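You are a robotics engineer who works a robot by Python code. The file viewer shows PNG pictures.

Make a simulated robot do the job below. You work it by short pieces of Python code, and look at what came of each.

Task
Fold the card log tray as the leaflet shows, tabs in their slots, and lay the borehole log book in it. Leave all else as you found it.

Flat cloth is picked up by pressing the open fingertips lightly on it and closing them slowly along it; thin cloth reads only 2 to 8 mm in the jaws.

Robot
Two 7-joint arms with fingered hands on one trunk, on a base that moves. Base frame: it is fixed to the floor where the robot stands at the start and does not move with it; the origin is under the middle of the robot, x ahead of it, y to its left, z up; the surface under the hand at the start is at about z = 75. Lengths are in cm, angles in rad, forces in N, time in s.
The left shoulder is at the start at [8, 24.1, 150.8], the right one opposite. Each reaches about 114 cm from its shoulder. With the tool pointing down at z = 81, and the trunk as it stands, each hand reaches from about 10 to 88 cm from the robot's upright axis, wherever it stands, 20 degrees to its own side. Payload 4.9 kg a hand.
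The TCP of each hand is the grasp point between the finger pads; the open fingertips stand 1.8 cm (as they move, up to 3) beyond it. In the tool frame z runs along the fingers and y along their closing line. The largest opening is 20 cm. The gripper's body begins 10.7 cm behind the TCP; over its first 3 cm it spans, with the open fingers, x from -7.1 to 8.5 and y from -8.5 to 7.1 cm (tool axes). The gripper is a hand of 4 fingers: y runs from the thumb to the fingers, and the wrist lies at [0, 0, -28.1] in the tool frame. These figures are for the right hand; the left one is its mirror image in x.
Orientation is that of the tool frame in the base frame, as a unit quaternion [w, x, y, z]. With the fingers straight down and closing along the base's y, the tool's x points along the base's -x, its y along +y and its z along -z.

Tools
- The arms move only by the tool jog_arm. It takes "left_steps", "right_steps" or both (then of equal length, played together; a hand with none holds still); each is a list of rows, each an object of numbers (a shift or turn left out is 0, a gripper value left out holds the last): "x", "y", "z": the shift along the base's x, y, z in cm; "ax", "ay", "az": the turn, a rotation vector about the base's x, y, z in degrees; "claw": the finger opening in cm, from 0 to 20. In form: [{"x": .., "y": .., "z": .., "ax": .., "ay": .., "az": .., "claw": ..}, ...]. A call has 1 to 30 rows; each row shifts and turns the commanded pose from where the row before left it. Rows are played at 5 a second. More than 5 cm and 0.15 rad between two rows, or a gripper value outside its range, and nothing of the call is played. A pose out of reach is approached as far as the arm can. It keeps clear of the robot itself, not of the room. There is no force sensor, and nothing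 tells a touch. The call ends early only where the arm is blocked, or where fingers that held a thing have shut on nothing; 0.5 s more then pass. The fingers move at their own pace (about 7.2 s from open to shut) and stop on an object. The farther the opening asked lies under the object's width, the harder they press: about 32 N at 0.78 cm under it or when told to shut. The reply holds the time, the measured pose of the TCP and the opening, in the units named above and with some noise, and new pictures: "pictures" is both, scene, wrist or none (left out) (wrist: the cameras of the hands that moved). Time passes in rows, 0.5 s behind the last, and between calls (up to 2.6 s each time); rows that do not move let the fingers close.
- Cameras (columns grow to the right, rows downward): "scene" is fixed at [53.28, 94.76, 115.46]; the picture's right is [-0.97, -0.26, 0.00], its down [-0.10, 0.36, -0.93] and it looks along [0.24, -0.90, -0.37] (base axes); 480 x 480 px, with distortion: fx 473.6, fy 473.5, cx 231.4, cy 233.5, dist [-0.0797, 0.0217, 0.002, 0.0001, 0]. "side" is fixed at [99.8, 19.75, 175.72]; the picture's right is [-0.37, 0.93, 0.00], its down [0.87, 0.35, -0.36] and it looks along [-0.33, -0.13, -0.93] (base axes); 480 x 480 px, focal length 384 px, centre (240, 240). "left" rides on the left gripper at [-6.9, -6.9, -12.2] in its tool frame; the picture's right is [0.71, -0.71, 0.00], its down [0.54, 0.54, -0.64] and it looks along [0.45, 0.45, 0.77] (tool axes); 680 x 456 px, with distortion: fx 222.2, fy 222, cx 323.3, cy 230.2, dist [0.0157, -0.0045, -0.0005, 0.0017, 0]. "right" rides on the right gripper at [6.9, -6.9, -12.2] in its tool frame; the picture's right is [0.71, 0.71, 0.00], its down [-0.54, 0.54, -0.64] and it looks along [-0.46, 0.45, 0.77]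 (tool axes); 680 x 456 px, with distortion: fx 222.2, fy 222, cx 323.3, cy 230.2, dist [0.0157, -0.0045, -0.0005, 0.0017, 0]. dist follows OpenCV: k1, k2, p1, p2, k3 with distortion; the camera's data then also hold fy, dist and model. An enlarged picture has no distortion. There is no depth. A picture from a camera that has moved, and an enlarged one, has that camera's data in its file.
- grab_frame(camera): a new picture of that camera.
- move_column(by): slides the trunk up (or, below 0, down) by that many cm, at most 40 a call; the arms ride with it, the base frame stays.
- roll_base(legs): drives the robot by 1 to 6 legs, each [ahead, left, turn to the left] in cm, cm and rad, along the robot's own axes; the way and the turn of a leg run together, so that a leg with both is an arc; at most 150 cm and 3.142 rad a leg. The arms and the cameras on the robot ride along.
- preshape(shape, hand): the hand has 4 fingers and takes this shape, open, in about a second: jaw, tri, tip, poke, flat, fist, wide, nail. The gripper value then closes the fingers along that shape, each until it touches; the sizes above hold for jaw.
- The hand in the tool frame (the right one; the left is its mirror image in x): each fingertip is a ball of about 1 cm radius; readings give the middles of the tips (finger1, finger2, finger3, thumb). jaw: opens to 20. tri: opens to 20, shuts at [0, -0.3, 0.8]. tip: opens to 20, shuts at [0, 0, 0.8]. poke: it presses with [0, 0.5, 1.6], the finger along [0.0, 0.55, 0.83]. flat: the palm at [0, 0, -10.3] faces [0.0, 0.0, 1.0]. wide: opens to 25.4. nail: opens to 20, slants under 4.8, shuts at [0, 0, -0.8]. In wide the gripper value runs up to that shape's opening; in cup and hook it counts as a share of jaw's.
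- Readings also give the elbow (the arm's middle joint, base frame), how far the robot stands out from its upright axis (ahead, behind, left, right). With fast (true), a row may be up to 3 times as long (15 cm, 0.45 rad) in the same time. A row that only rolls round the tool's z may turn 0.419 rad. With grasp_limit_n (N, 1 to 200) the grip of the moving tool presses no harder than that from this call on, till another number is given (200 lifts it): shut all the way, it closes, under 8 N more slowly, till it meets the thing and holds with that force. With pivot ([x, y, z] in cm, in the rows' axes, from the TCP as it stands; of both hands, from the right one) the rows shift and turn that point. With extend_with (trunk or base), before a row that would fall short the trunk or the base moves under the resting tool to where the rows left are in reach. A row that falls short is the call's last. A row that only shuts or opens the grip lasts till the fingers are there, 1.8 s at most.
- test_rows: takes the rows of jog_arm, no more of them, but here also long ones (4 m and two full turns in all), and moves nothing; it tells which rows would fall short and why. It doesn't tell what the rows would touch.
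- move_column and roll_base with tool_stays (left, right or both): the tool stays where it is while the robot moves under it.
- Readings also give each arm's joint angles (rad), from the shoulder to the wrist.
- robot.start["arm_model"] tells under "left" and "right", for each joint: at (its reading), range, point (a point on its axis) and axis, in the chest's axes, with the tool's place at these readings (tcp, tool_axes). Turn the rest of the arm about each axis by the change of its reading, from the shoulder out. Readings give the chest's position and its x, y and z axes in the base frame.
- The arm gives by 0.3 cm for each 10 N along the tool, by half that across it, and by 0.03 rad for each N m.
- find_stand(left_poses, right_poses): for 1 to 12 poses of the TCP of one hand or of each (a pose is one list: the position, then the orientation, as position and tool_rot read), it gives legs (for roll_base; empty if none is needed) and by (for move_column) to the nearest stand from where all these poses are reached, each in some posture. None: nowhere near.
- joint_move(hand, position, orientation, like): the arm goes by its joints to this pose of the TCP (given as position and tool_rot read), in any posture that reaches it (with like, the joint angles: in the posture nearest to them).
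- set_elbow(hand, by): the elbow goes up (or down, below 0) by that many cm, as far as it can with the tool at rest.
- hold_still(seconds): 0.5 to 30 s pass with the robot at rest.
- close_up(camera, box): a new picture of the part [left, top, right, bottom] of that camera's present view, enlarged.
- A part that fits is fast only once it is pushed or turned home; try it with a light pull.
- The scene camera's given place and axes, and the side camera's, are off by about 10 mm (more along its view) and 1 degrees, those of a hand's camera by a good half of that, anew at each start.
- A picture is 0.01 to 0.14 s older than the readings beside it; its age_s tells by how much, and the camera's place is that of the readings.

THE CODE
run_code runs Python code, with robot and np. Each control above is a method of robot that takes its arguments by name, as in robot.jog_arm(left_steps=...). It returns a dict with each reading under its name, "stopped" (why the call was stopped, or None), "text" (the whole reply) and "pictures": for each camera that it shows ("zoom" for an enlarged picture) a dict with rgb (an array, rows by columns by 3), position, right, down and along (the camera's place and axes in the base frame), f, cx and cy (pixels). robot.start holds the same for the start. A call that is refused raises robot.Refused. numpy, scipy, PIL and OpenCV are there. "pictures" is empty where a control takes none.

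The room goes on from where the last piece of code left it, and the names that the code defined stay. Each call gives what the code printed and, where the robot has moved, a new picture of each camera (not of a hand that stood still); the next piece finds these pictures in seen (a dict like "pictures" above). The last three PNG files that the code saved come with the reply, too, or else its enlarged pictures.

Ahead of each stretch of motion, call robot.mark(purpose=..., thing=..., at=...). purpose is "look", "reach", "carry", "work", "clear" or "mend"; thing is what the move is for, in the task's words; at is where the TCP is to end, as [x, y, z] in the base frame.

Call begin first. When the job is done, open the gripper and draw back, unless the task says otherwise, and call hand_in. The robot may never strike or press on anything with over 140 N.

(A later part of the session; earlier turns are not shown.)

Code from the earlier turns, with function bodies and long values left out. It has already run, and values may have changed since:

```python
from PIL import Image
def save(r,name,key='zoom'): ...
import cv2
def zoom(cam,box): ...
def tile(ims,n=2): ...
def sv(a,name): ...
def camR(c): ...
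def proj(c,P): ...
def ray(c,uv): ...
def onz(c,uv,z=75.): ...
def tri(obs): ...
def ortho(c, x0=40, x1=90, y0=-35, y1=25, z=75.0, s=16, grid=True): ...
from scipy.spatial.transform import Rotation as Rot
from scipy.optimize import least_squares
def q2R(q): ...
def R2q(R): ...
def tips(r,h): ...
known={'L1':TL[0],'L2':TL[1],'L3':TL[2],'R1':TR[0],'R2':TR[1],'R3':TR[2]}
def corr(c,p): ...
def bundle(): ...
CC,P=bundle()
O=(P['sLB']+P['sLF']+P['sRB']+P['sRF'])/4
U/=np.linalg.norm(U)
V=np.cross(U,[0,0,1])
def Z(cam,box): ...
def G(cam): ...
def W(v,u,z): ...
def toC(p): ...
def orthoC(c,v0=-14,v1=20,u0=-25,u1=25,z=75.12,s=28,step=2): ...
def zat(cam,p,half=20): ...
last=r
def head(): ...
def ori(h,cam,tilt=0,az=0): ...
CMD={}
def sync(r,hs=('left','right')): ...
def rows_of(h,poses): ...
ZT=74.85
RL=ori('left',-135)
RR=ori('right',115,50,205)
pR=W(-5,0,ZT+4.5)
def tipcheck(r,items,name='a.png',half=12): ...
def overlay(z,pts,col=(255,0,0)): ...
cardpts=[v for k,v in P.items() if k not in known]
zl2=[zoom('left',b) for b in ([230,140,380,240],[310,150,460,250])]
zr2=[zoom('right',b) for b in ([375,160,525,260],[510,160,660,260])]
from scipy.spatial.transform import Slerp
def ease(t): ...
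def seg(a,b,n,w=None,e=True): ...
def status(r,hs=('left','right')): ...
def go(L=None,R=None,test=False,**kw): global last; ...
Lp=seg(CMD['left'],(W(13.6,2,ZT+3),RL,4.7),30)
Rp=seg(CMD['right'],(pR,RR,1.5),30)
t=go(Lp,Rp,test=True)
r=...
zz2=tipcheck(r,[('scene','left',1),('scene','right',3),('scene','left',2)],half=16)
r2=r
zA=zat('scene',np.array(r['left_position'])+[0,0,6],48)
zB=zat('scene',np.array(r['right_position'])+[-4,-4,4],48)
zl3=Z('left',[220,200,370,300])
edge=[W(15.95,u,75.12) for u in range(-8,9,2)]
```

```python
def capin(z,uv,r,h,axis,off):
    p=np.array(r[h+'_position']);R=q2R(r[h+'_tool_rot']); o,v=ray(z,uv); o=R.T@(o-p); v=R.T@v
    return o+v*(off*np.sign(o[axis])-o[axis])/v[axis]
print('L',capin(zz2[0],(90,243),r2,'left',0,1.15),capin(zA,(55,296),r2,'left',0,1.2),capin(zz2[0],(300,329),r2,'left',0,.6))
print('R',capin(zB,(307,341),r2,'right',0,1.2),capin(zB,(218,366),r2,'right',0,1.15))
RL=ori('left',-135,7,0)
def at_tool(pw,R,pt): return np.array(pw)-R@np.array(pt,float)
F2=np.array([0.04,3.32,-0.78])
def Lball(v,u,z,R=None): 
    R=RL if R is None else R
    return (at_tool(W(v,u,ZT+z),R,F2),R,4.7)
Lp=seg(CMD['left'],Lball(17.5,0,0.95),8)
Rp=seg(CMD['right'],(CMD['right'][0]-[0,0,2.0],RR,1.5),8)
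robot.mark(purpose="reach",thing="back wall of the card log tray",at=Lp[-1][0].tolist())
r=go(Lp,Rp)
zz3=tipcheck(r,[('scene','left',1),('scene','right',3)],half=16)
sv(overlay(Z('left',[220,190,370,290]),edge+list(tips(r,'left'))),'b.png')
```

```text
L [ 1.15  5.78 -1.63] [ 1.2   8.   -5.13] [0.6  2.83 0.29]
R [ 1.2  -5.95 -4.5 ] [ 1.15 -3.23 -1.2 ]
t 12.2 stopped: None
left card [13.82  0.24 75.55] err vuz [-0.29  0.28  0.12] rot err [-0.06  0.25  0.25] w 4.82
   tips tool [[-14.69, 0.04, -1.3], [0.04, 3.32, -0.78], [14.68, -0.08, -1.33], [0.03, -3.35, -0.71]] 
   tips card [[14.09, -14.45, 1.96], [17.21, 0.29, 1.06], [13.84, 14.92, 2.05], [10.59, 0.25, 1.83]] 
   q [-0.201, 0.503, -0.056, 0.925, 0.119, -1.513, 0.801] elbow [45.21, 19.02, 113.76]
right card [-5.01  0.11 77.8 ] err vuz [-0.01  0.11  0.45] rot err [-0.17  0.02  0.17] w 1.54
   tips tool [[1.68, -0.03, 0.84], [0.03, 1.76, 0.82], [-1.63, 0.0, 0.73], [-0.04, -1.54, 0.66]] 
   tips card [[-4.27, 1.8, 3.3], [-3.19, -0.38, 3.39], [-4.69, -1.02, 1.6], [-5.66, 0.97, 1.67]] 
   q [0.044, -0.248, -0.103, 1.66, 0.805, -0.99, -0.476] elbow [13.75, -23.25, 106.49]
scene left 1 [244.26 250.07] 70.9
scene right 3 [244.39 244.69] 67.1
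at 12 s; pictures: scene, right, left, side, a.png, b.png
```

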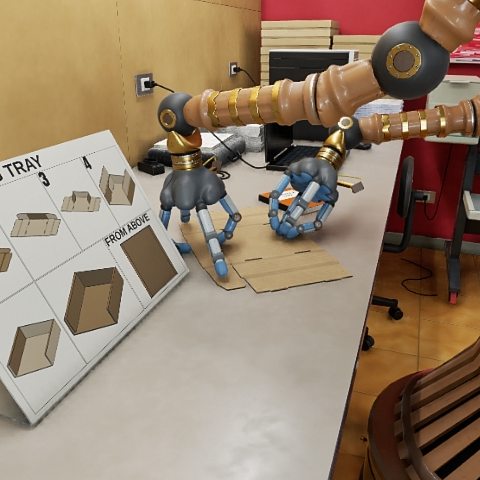

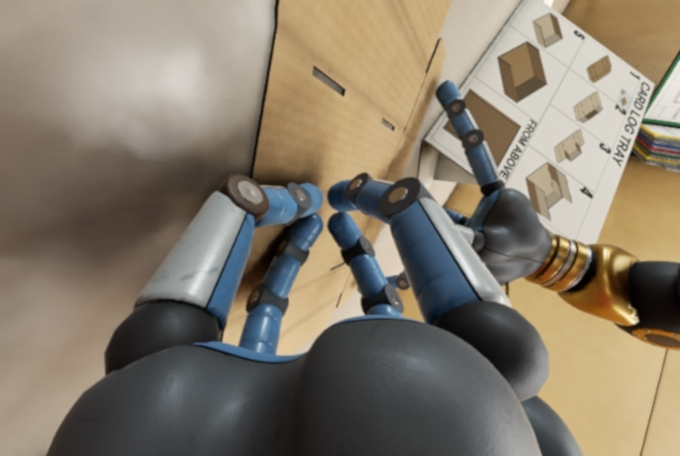

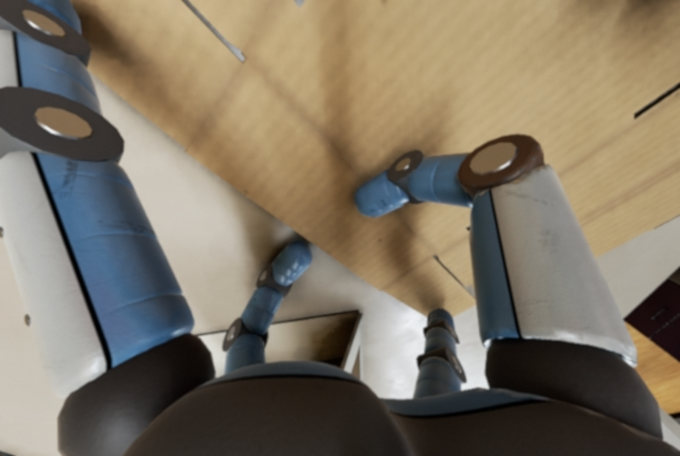

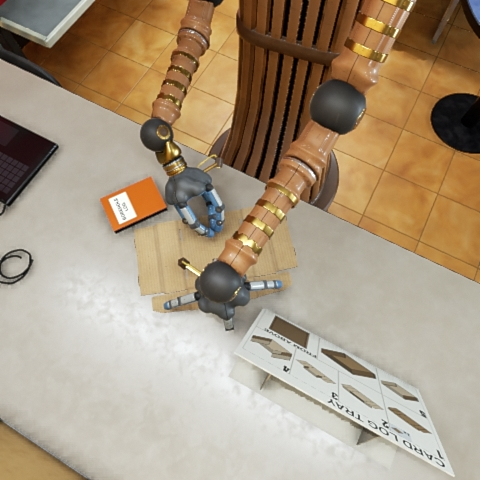

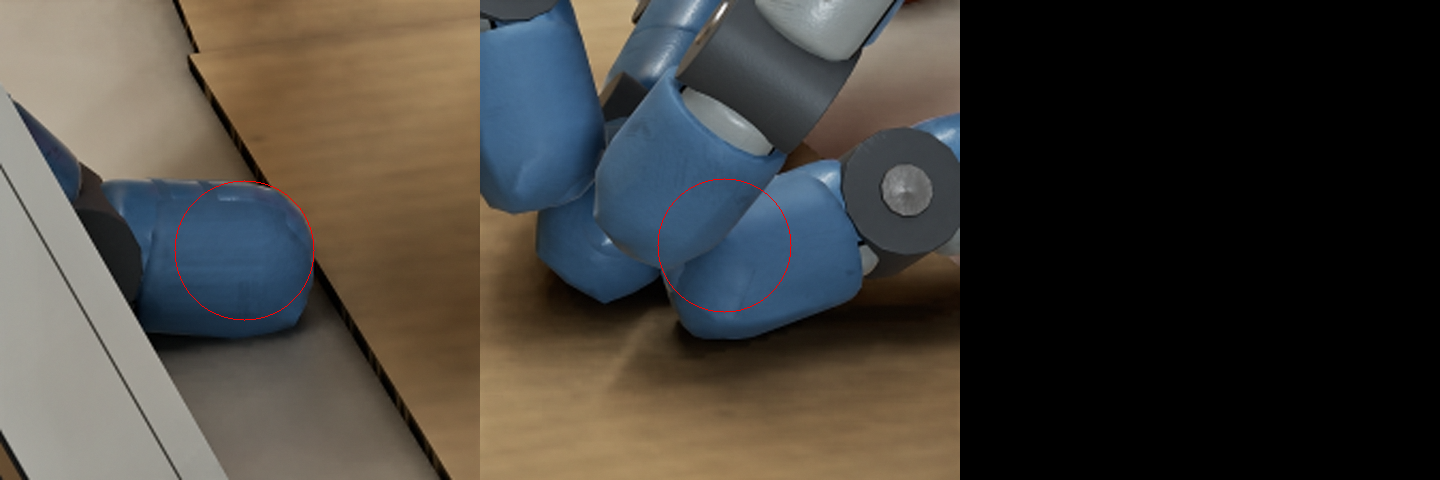

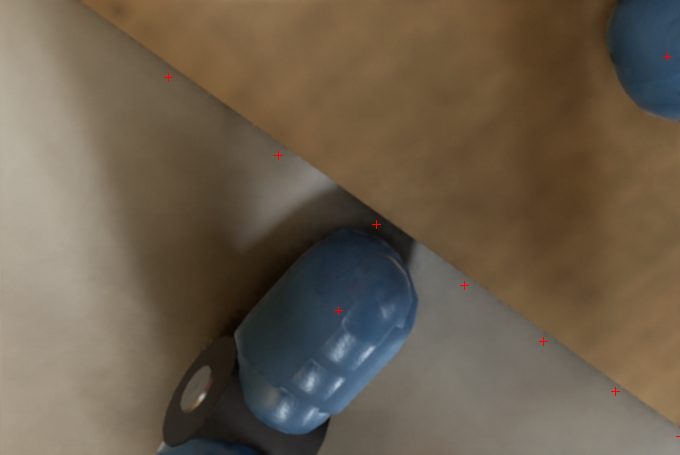

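```python
def sh(h,dv=0,du=0,dz=0,w=None,base=None):
    p,R,w0=CMD[h] if base is None else base
    return (p+V*dv+U*du+np.array([0,0,dz]),R,w0 if w is None else w)
Lp=[sh('left',-0.1,0,-0.1),sh('left',-0.25,0,-0.17),sh('left',-0.5,0,-0.17),sh('left',-0.75,0,-0.17),sh('left',-0.95,0,-0.17)]
Rp=[sh('right',0,0,-0.17),sh('right',0,0,-0.35)]
robot.mark(purpose="work",thing="back wall of the card log tray",at=Lp[-1][0].tolist())
r=go(Lp,Rp)
zz3=tipcheck(r,[('scene','left',1)],half=16)
sv(overlay(Z('left',[220,190,370,290]),edge+list(tips(r,'left'))),'b.png')
sv(overlay(Z('scene',[170,170,360,360]),cardpts),'c.png')
```

```text
t 13.7 stopped: None
left card [13.05  0.39 75.66] err vuz [-0.11  0.43  0.4 ] rot err [ 0.03 -0.06  0.26] w 4.84
   tips tool [[-14.69, 0.04, -1.3], [-0.05, 3.52, -0.81], [14.68, -0.08, -1.33], [0.03, -3.35, -0.71]] 
   tips card [[13.32, -14.3, 2.1], [16.65, 0.36, 1.19], [13.07, 15.07, 2.14], [9.81, 0.41, 1.92]] 
   q [-0.208, 0.485, -0.058, 0.955, 0.115, -1.52, 0.812] elbow [44.59, 18.77, 113.07]
right card [-5.03  0.1  77.8 ] err vuz [-0.03  0.1   0.8 ] rot err [ 0.05 -0.15  0.17] w 1.47
   tips tool [[1.68, -0.03, 0.84], [0.03, 1.76, 0.82], [-1.63, 0.0, 0.73], [-0.04, -1.54, 0.66]] 
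   tips card [[-4.29, 1.78, 3.3], [-3.21, -0.4, 3.4], [-4.7, -1.02, 1.6], [-5.67, 0.97, 1.67]] 
   q [0.044, -0.246, -0.099, 1.655, 0.812, -0.99, -0.485] elbow [13.68, -23.52, 106.72]
scene left 1 [254.7  252.42] 70.9
at 14 s; pictures: scene, left, side, a.png, b.png, c.png
```

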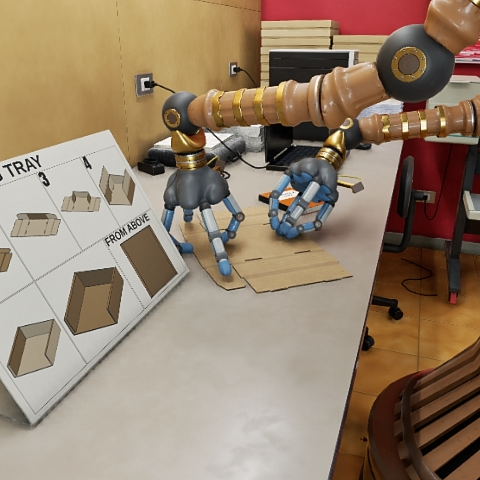

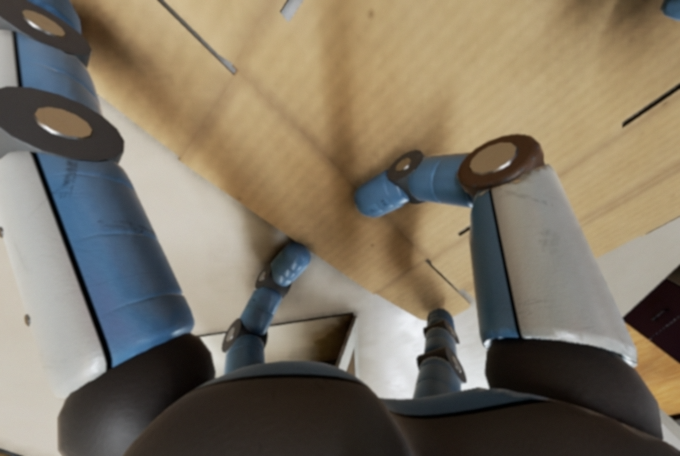

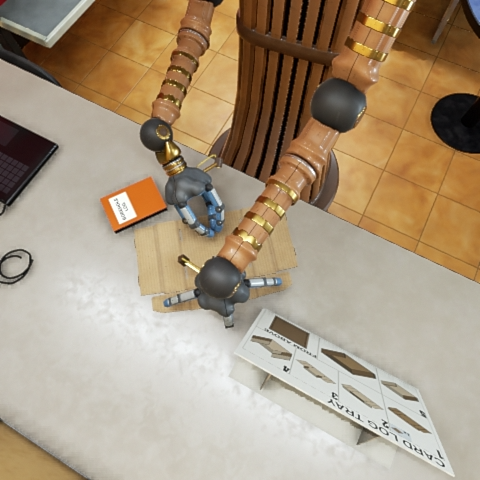

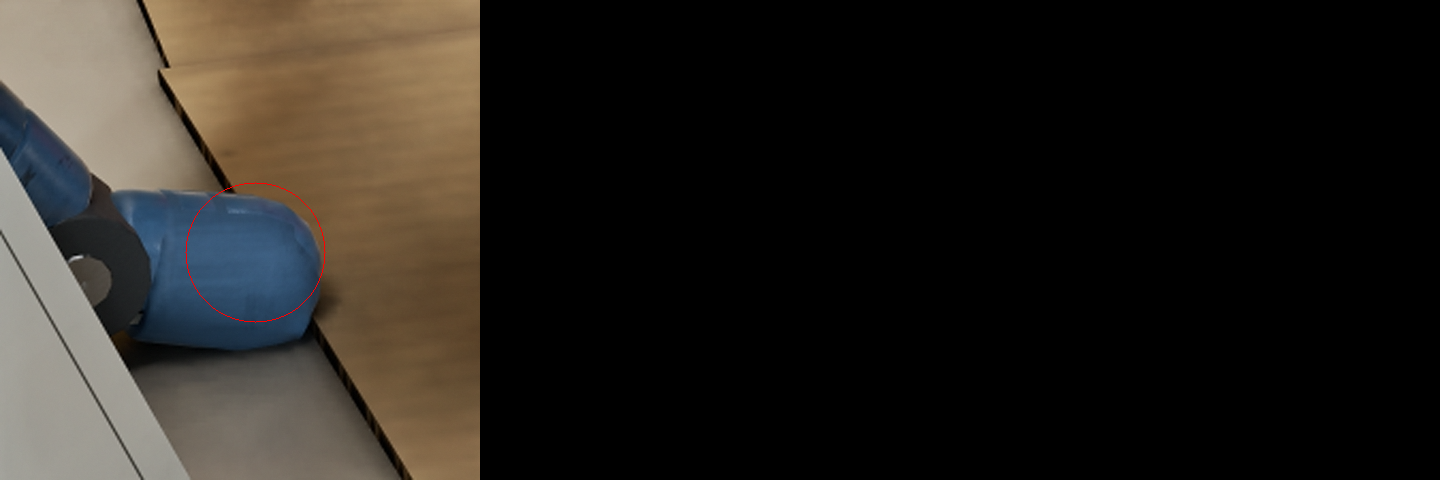

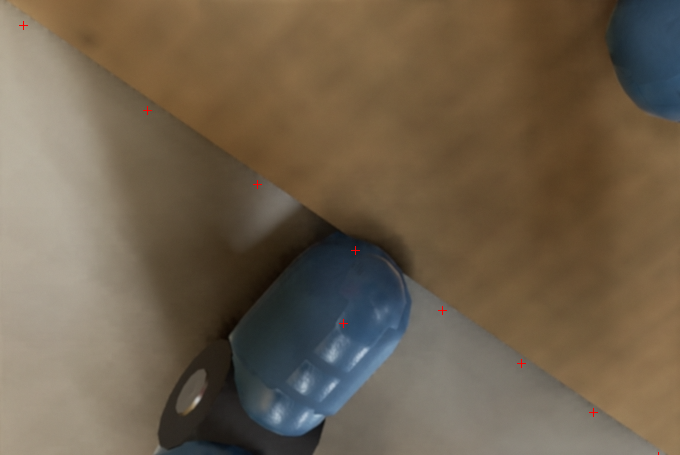

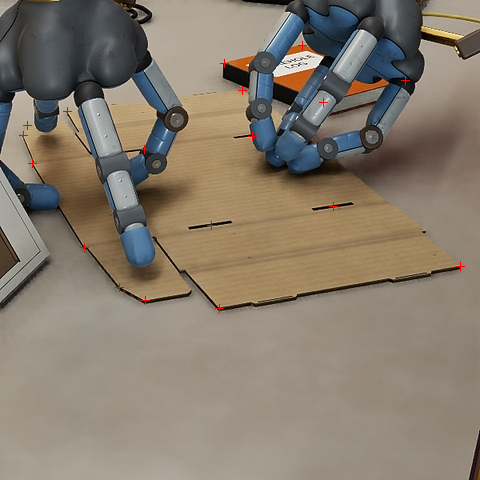

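```python
def backarc(b):
    br=np.radians(b); rho=np.interp(b,[0,45,90,105,130],[5.52,5.33,5.25,5.1,4.9])
    e=np.array([np.cos(br),np.sin(br)]);n=np.array([-e[1],e[0]])
    c=np.array([10.08,0.17])+rho*e-0.1*n+[0.73,1.03]-np.array([-0.22,0.12])
    return Lball(c[0],0,c[1])
Lp=[backarc(b) for b in (1,3,6,9,13,17,21,25,30)]
robot.mark(purpose="work",thing="back wall of the card log tray",at=backarc(110)[0].tolist())
r=go(Lp)
zz3=tipcheck(r,[('scene','left',1)],half=16)
sv(overlay(Z('scene',[170,170,360,360]),cardpts),'c.png')
```

```text
t 16.0 stopped: None
left card [12.24  0.19 78.27] err vuz [-0.12  0.23  0.1 ] rot err [-0.17  0.05  0.27] w 4.77
   tips tool [[-14.69, 0.04, -1.3], [0.03, 3.25, -0.79], [14.68, -0.08, -1.33], [0.03, -3.35, -0.71]] 
   tips card [[12.51, -14.49, 4.74], [15.57, 0.24, 3.8], [12.26, 14.88, 4.72], [9.01, 0.21, 4.54]] 
   q [-0.216, 0.452, -0.059, 1.073, 0.117, -1.606, 0.831] elbow [43.03, 19.21, 112.4]
scene left 1 [245.5  245.74] 71.3
at 16 s; pictures: scene, left, side, a.png, c.png
```

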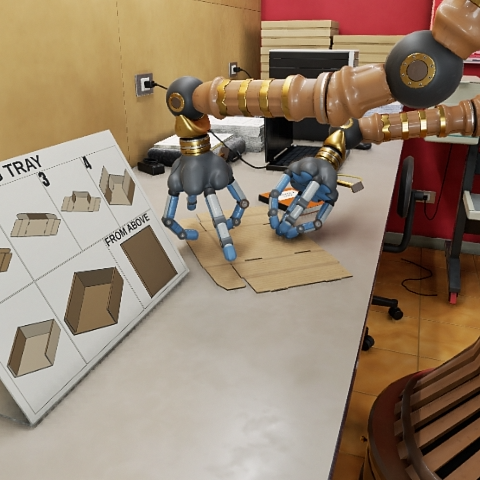

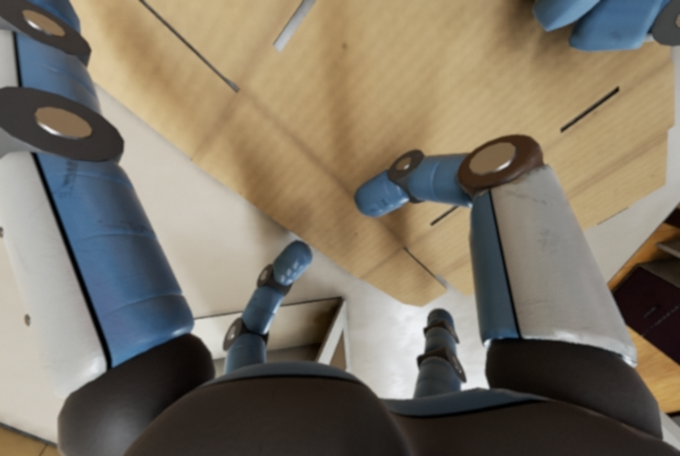

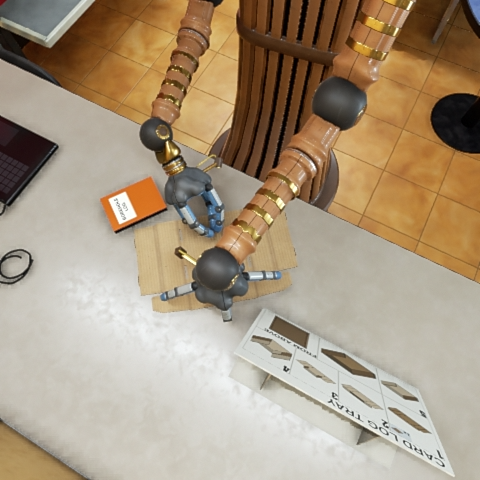

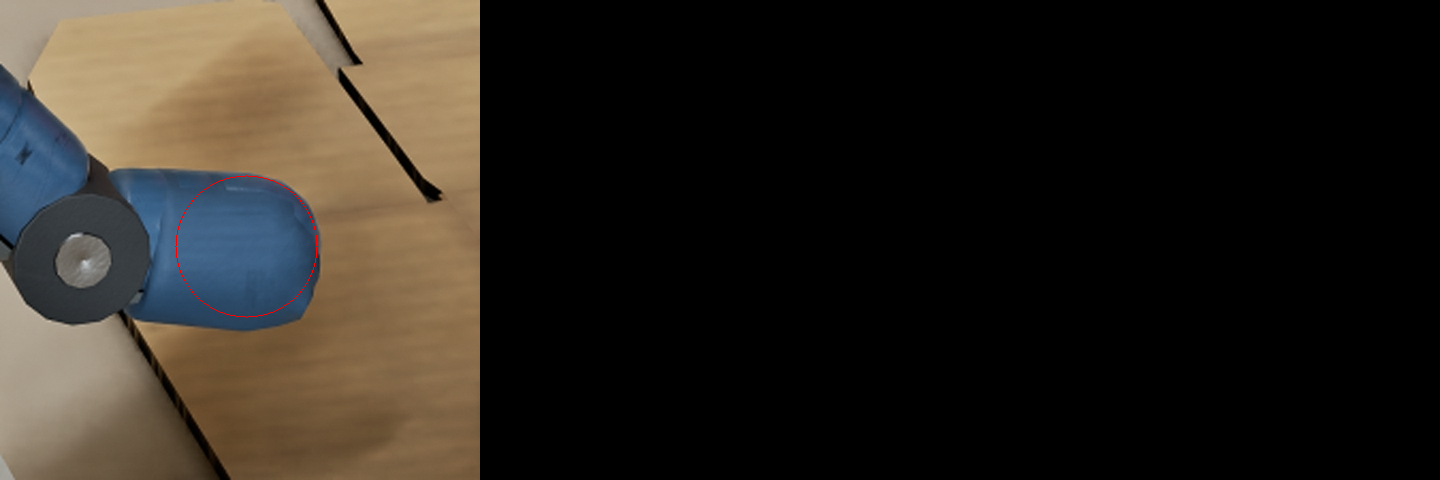

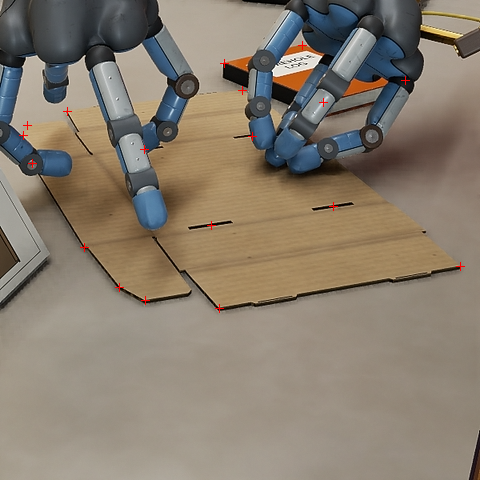

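```python
za=zat('scene',P['LB'],10); zb=zat('right',W(-10.25,5,75.0),20); zc_=zat('right',P['sLF'],25)
for z,p in((za,P['LB']),(zb,W(-10.25,5,75.12)),(zc_,P['sLF'])): print(proj(z,[p,p-[0,0,0.3]]))
sv(tile([za,zb,zc_],2),'a.png')
rr=robot.grab_frame(camera='left')
zz4=tipcheck(rr,[('left','left',1),('left','left',3),('right','right',0),('right','right',3),('right','right',1),('right','left',2)],name='b.png',half=22)
zz5=tipcheck(rr,[('side','right',0),('side','right',1),('side','left',0),('side','left',2),('scene','right',1),('scene','right',3)],name='c.png',half=10)
```

```text
[[254.08 244.44]
 [253.8  266.79]]
[[357.13 238.04]
 [318.19 226.46]]
[[344.51 232.63]
 [312.37 228.59]]
Traceback (most recent call last):
  File "code17", line 5, in <module>
    zz4=tipcheck(rr,[('left','left',1),('left','left',3),('right','right',0),('right','right',3),('right','right',1),('right','left',2)],name='b.png',half=22)
  File "code11", line 4, in tipcheck
    p=tips(r,h)[i]
      ~~~~^^^^^
  File "code6", line 5, in tips
    def tips(r,h): return np.array(r[h+'_position'])+np.array(r[h+'_fingertips'])@q2R(r[h+'_tool_rot']).T
                                   ~^^^^^^^^^^^^^^^
KeyError: 'left_position'
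at 16 s; pictures: a.png
```

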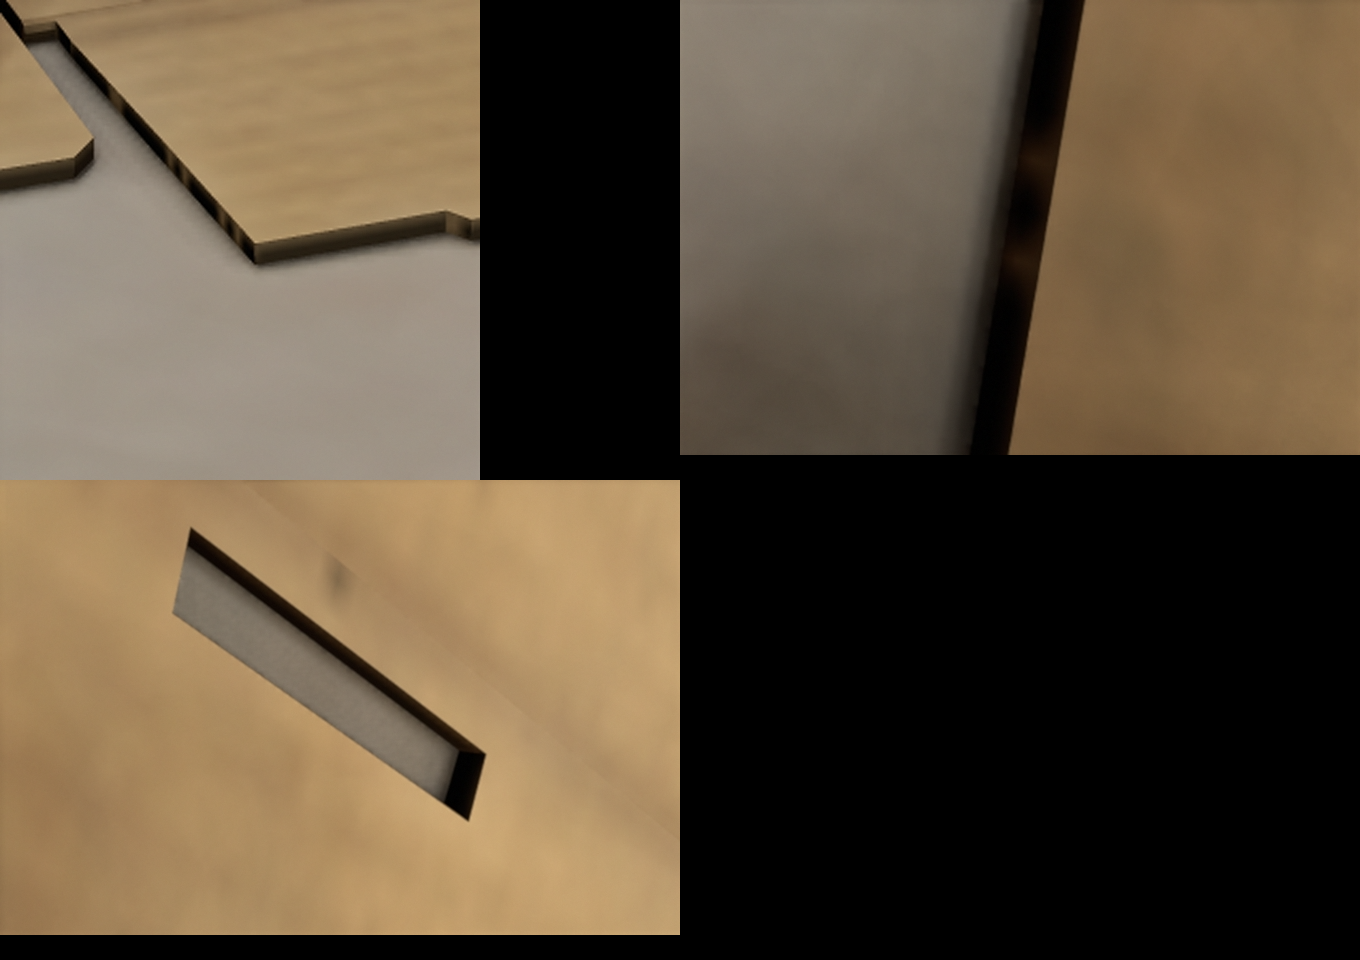

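```python
rr=last
zz4=tipcheck(rr,[('left','left',1),('left','left',3),('right','right',2),('right','right',3),('right','right',1),('right','left',2)],name='b.png',half=22)
zz5=tipcheck(rr,[('scene','left',1),('side','right',1),('side','left',0),('side','left',2),('scene','right',1),('scene','right',3)],name='c.png',half=10)
```

```text
left left 1 [345.68 235.22] 142.0
left left 3 [342.99 231.29] 173.3
right right 2 [347.28 233.8 ] 127.4
right right 3 [346.76 236.03] 139.4
right right 1 [348.02 237.72] 127.5
right left 2 [340.45 235.89] 94.3
scene left 1 [244.9  245.74] 71.3
side right 1 [241.24 244.32] 58.7
side left 0 [255.3  253.14] 63.2
side left 2 [255.73 251.94] 62.0
scene right 1 [249.58 252.93] 67.1
scene right 3 [246.66 243.63] 67.1
at 16 s; pictures: c.png
```

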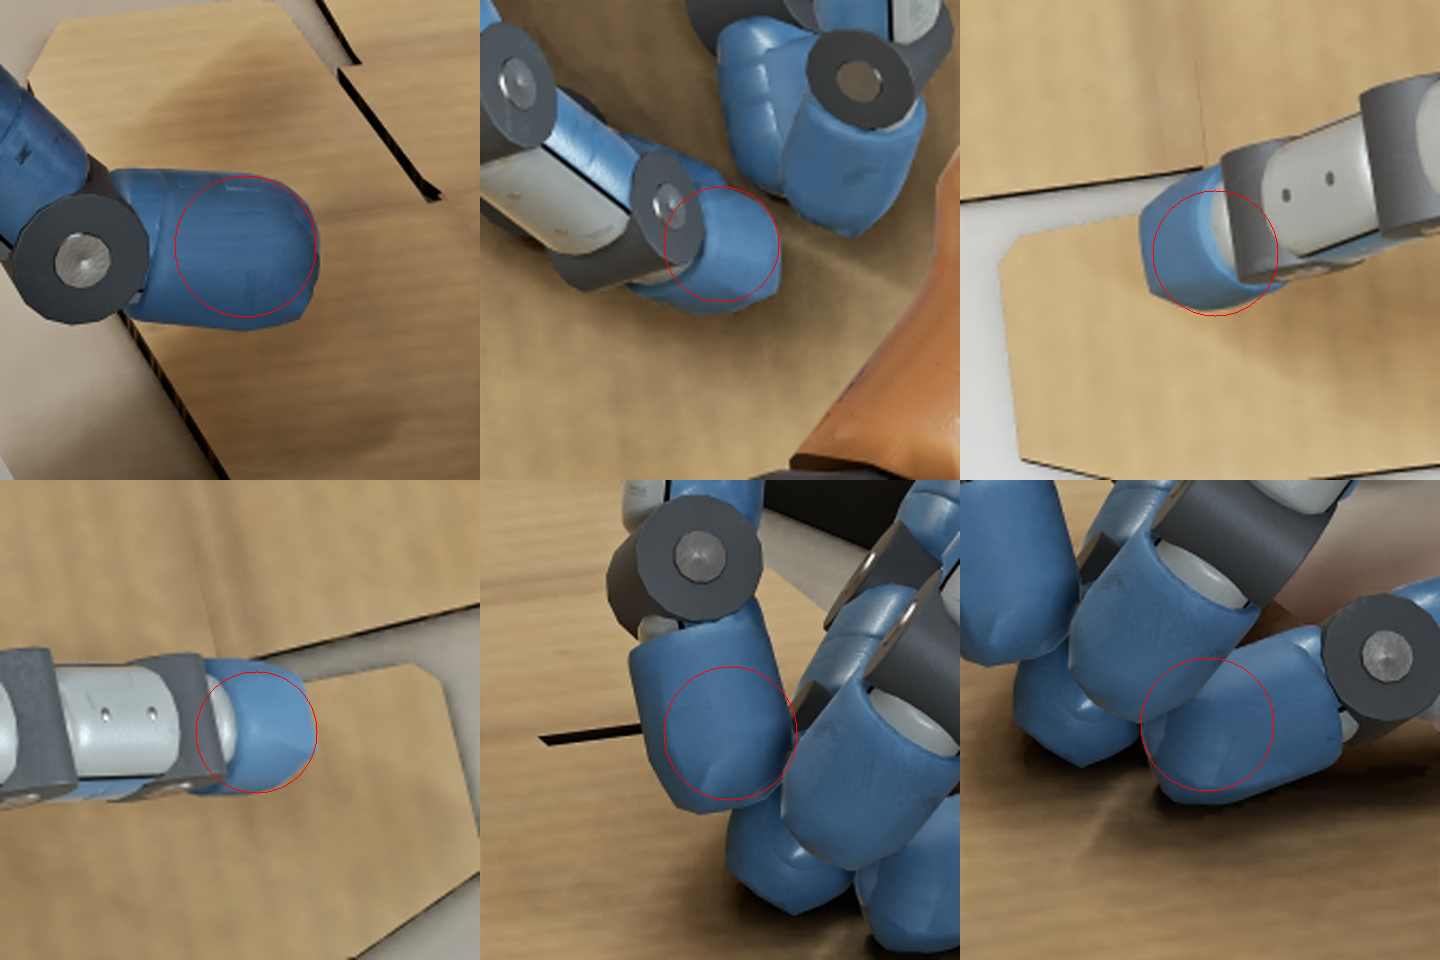

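```python
import os
print(os.listdir('.'))
im=np.array(Image.open('b.png')); print(im.shape)
sv(tile([im[:455,120:560],im[:455,800:1240],im[:455,1480:1920],im[455:,120:560],im[455:,800:1240],im[455:,1480:1920]],3),'d.png')
```

```text
['now.json', '.link', '.new', 'a.png', '.mark', 'c.png', '.shown', 'printed.txt', 'pics', 'b.png']
(910, 2040, 3)
at 16 s; pictures: d.png
```

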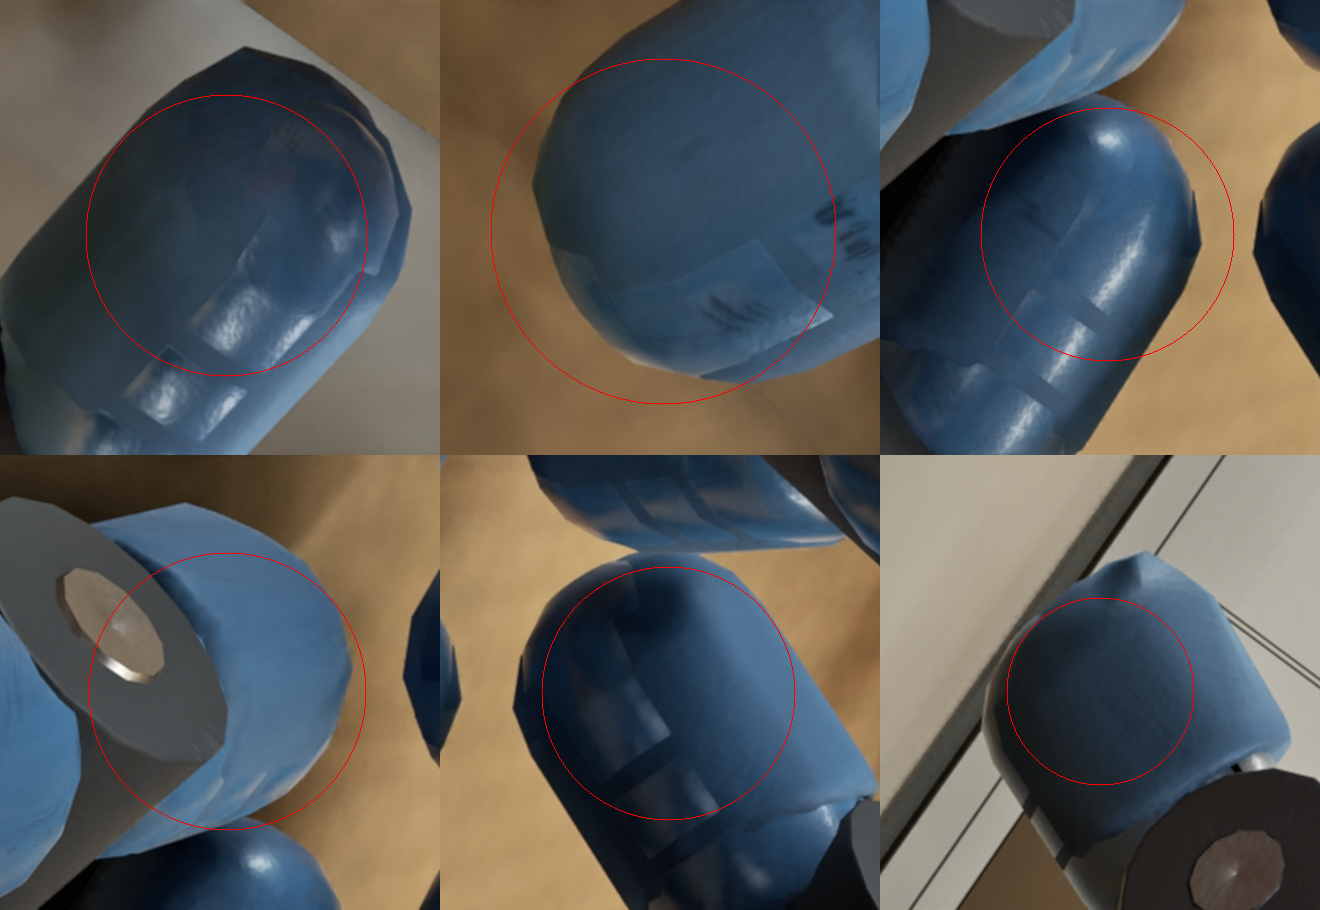

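```python
RL=ori('left',-100,10,35)
def nailK(slant,side,ax=1,sgn=1):
    s=np.radians(slant); rad=np.zeros(3); rad[ax]=sgn; z=np.array([0,0,1.])
    a=-rad*np.sin(s)+z*np.cos(s); b=rad*np.cos(s)+z*np.sin(s); l=np.cross(rad,z)
    return 0.81*a+0.87*b+0.7*side*l
def vC(d): return np.array([d@V,d@U,d[2]])
print([vC(RL@nailK(71,s)) for s in(1,-1)])
off=np.array([-0.17,0.25,0.11])
def Lb(v,u,z): return Lball(v-off[0],u-off[1],z-off[2])
A=seg(CMD['left'],Lb(17.35,0,1.15),9)
Lp=A+[Lb(17.2,0,1.0),Lb(17.0,0,0.97),Lb(16.8,0,0.97),Lb(16.6,0,0.97),Lb(16.42,0,0.97),Lb(16.38,0,1.1),Lb(16.36,0,1.3),Lb(16.33,0,1.55),Lb(16.28,0,1.85)]
robot.mark(purpose="mend",thing="back wall of the card log tray",at=Lp[-1][0].tolist())
r=go(Lp)
zz3=tipcheck(r,[('scene','left',1)],half=16)
sv(Z('left',[220,190,370,290]),'b.png')
sv(overlay(Z('scene',[170,170,360,360]),cardpts),'c.png')
```

```text
[array([-0.95,  0.19, -0.99]), array([-0.14, -0.95, -0.99])]
t 20.1 stopped: None
left card [13.66 -2.05 76.57] err vuz [-0.02  0.19  0.17] rot err [-0.32 -0.07  0.06] w 5.07
   tips tool [[-14.69, 0.04, -1.3], [-0.22, 3.78, -0.62], [14.68, -0.08, -1.33], [0.03, -3.35, -0.71]] 
   tips card [[22.32, -13.92, 3.04], [16.93, -0.03, 1.66], [5.36, 10.06, 2.99], [11.05, -3.84, 3.02]] 
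   q [-0.265, 0.49, 0.08, 0.967, 0.138, -1.487, 1.351] elbow [44.56, 18.27, 113.35]
scene left 1 [241.57 243.68] 70.8
at 20 s; pictures: scene, left, side, a.png, b.png, c.png
```

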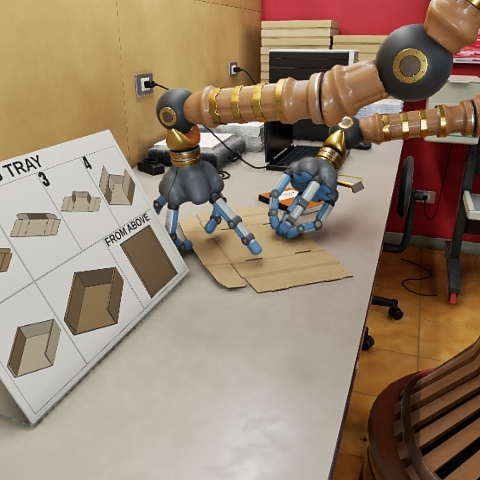

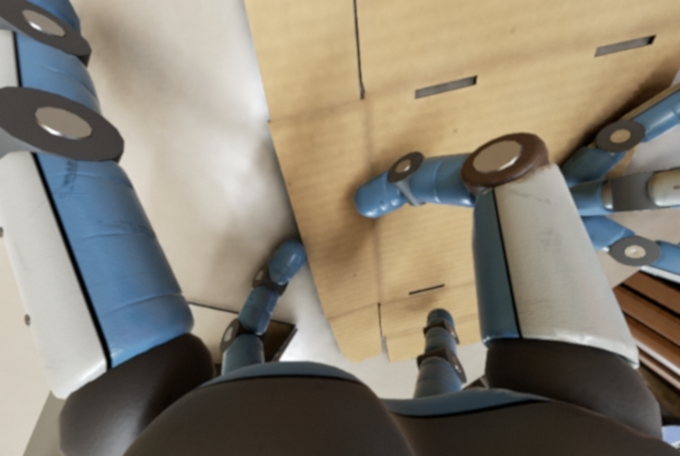

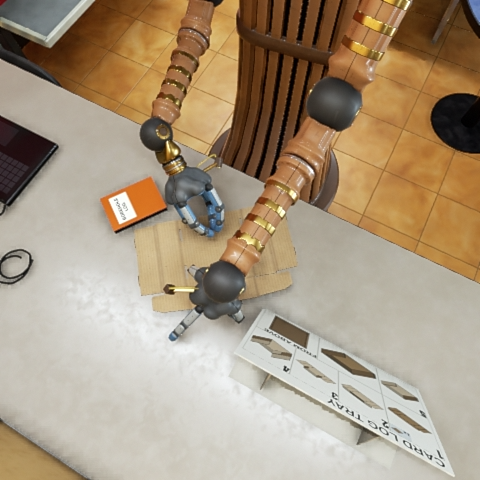

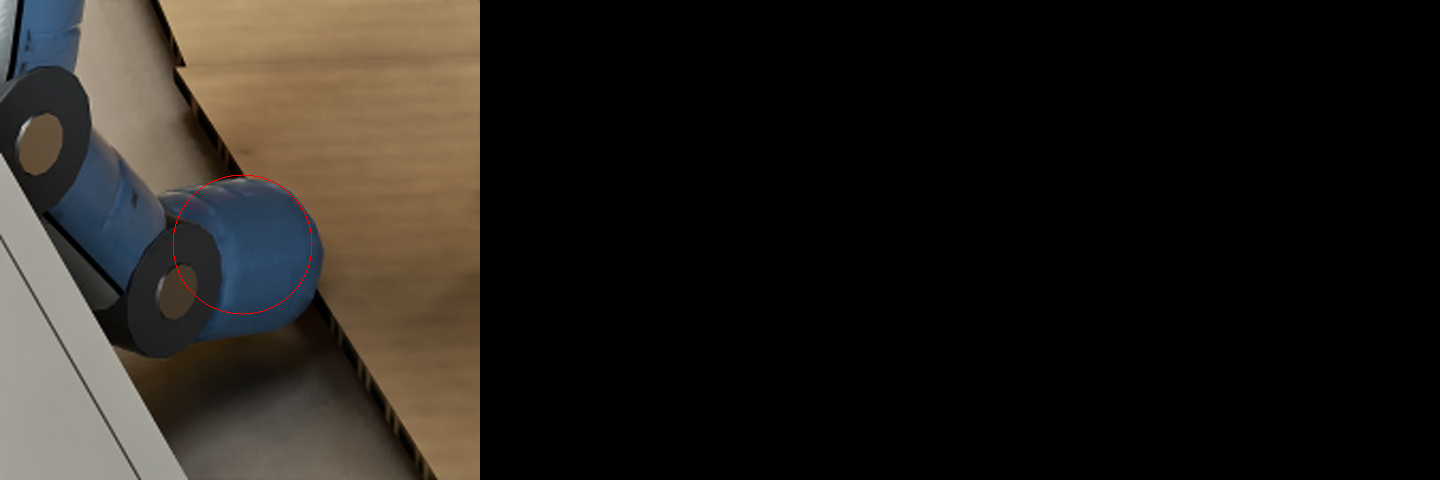

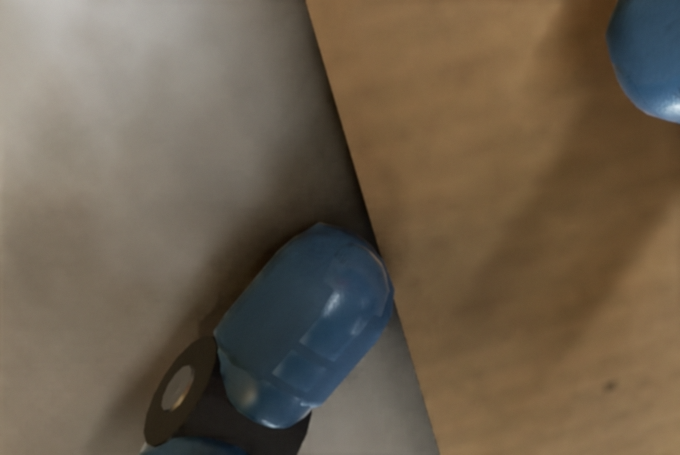

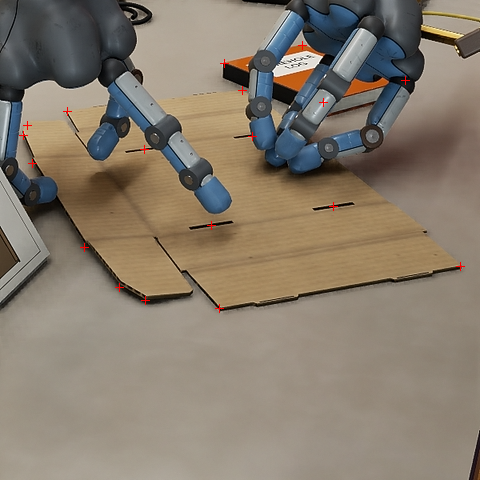

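```python
def backarc(b,rho=None):
    br=np.radians(b); rho=np.interp(b,[0,60,95,105,115],[5.23,5.2,5.3,5.2,4.9]) if rho is None else rho
    c=np.array([10.15,0.17])+rho*np.array([np.cos(br),np.sin(br)])+[0.95,0.99]
    return Lb(c[0],0,c[1])
Lp=[backarc(b) for b in [10,14]+list(range(19,110,6))+[113]]
robot.mark(purpose="work",thing="back wall of the card log tray",at=Lp[-1][0].tolist())
r=go(Lp)
zz3=tipcheck(r,[('scene','left',1)],half=24)
sv(overlay(Z('scene',[170,170,360,360]),cardpts),'c.png')
```

```text
t 24.9 stopped: None
left card [ 6.24 -2.   80.47] err vuz [-0.32  0.23  0.2 ] rot err [-0.37  0.19  0.29] w 4.78
   tips tool [[-14.69, 0.04, -1.3], [0.01, 3.27, -0.81], [14.68, -0.08, -1.33], [0.03, -3.35, -0.71]] 
   tips card [[14.96, -13.84, 6.88], [8.98, -0.05, 5.83], [-2.1, 10.07, 6.95], [3.64, -3.81, 6.92]] 
   q [-0.351, 0.342, 0.066, 1.283, 0.157, -1.642, 1.473] elbow [38.46, 17.85, 110.1]
scene left 1 [241.61 249.9 ] 47.6
at 25 s; pictures: scene, left, side, a.png, c.png
```

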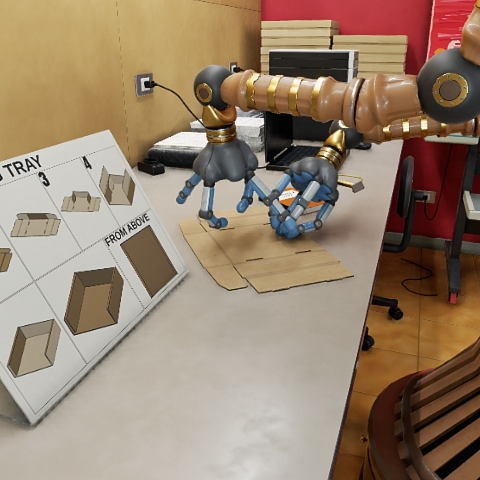

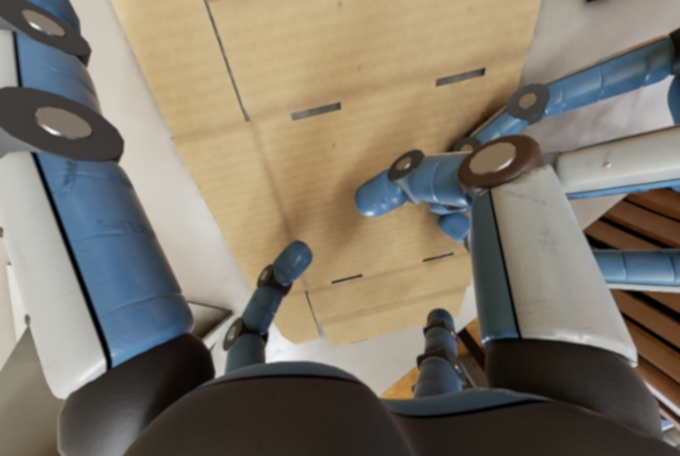

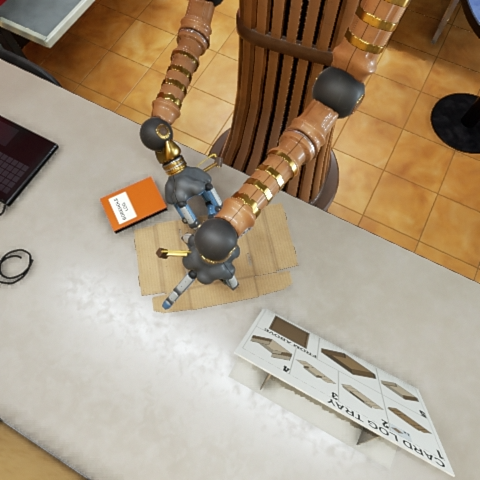

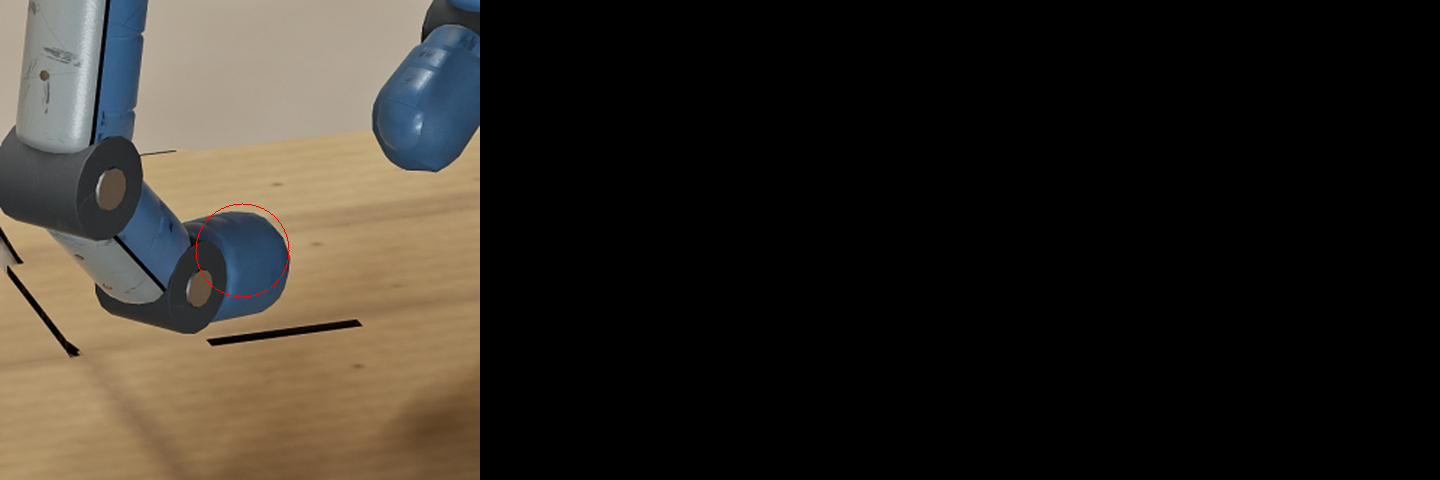

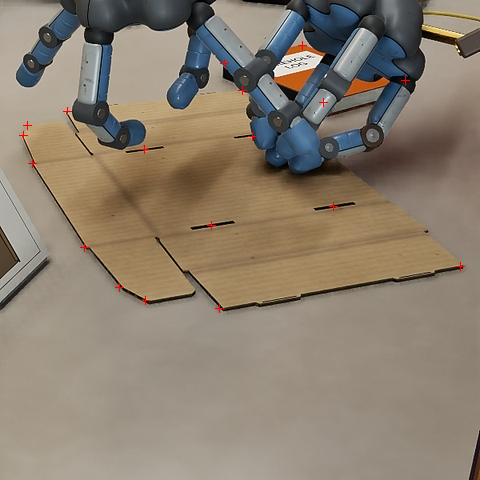

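```python
ims=[];zq={}
for cam,k in (('scene','bL'),('scene','eL1'),('scene','bR'),('side','eR1'),('side','eL1'),('side','LF')):
    z=zat(cam,P[k],14); zq[cam,k]=z; ims.append(overlay(z,cardpts)); print(cam,k,proj(z,P[k]))
sv(tile(ims,3),'a.png')
```

```text
scene bL [[244.86 240.35]]
scene eL1 [[245.44 246.  ]]
scene bR [[248.88 245.99]]
side eR1 [[255.1  253.04]]
side eL1 [[242.82 242.6 ]]
side LF [[241.67 254.85]]
at 25 s; pictures: a.png
```

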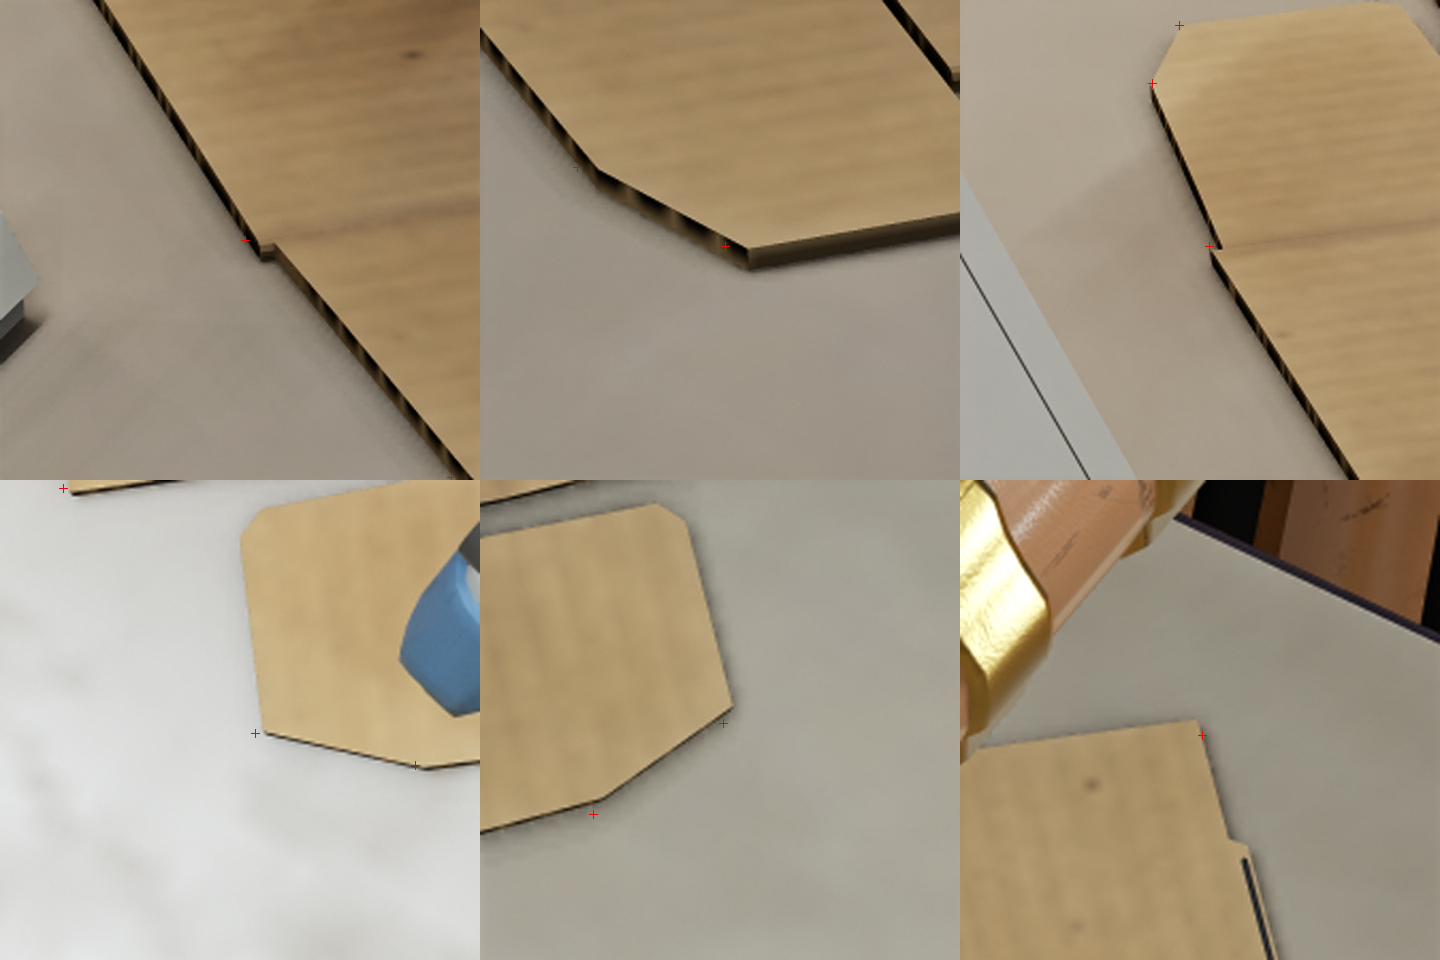

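```python
def recon(ball,uv,f=5240.7):
    z=dict(zq['scene','bR']); z['f']=f; z['cx']=z['cy']=0; z.pop('fy',None)
    d=np.array(uv)-proj(z,W(ball[0],ball[1],ZT+ball[2]))[0]; z['cx'],z['cy']=d; return z
za=recon((16.65,0.36,1.19),(254.7,252.42)); zb=recon((16.93,-0.03,1.66),(241.57,243.68))
print(proj(za,P['bR']),'seen 161,71'); print(proj(zb,[P['bR'],P['bR']+[0,0,.5]]),'seen 175,68')
obs={('scene','eL1'):(268,249),('side','eR1'):(264,252),('side','eL1'):(253,226),('side','LF'):(237,240)}
loc={k:toC(v)[:2] for k,v in P.items()}
def fitpose(obs):
    def res(x):
        c,s=np.cos(x[2]),np.sin(x[2]); out=[]
        for z,l,uv in obs:
            out+=list(proj(z,W(x[0]+c*l[0]-s*l[1],x[1]+s*l[0]+c*l[1],75.12 if len(l)<3 else ZT+l[2]))[0]-uv)
        return out
    s=least_squares(res,np.zeros(3)); print('shift',s.x[:2],'turn',np.degrees(s.x[2]),'res',s.fun); return s.x
x=fitpose([(zq[k],loc[k[1]],uv) for k,uv in obs.items()])
```

```text
[[184.3  114.58]] seen 161,71
[[191.59 134.58]
 [190.41 111.96]] seen 175,68
shift [-0.11  0.07] turn 0.41633321493825765 res [ 1.61  0.22  1.85  0.5  -3.59  0.52  1.38  1.77]
at 25 s; pictures: none, as the robot has not moved
```

```python
za=recon((16.65,0.36,1.19),(254.7,252.42),6987.6); zb=recon((16.93,-0.03,1.66),(241.57,243.68),6987.6)
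print(proj(za,P['bR']),'seen 161,71'); print(proj(zb,[P['bR'],P['bR']+[0,0,.5]]),'seen 175,68')
z0=recon((17.21,0.29,1.06),(244.26,250.07),6987.6); print(proj(z0,P['bR']),'seen 189,56')
def setpose(x):
    global O,U,V
    O=O+V*x[0]+U*x[1]; c,s=np.cos(x[2]),np.sin(x[2]); V,U=c*V+s*U,-s*V+c*U
setpose(x)
cardpts=[W(l[0],l[1],75.12) for k,l in loc.items() if k not in known and k[0]!='k']
```

```text
[[160.83  68.63]] seen 161,71
[[174.93  98.22]
 [173.35  68.06]] seen 175,68
[[189.9  54.4]] seen 189,56
at 25 s; pictures: none, as the robot has not moved
```

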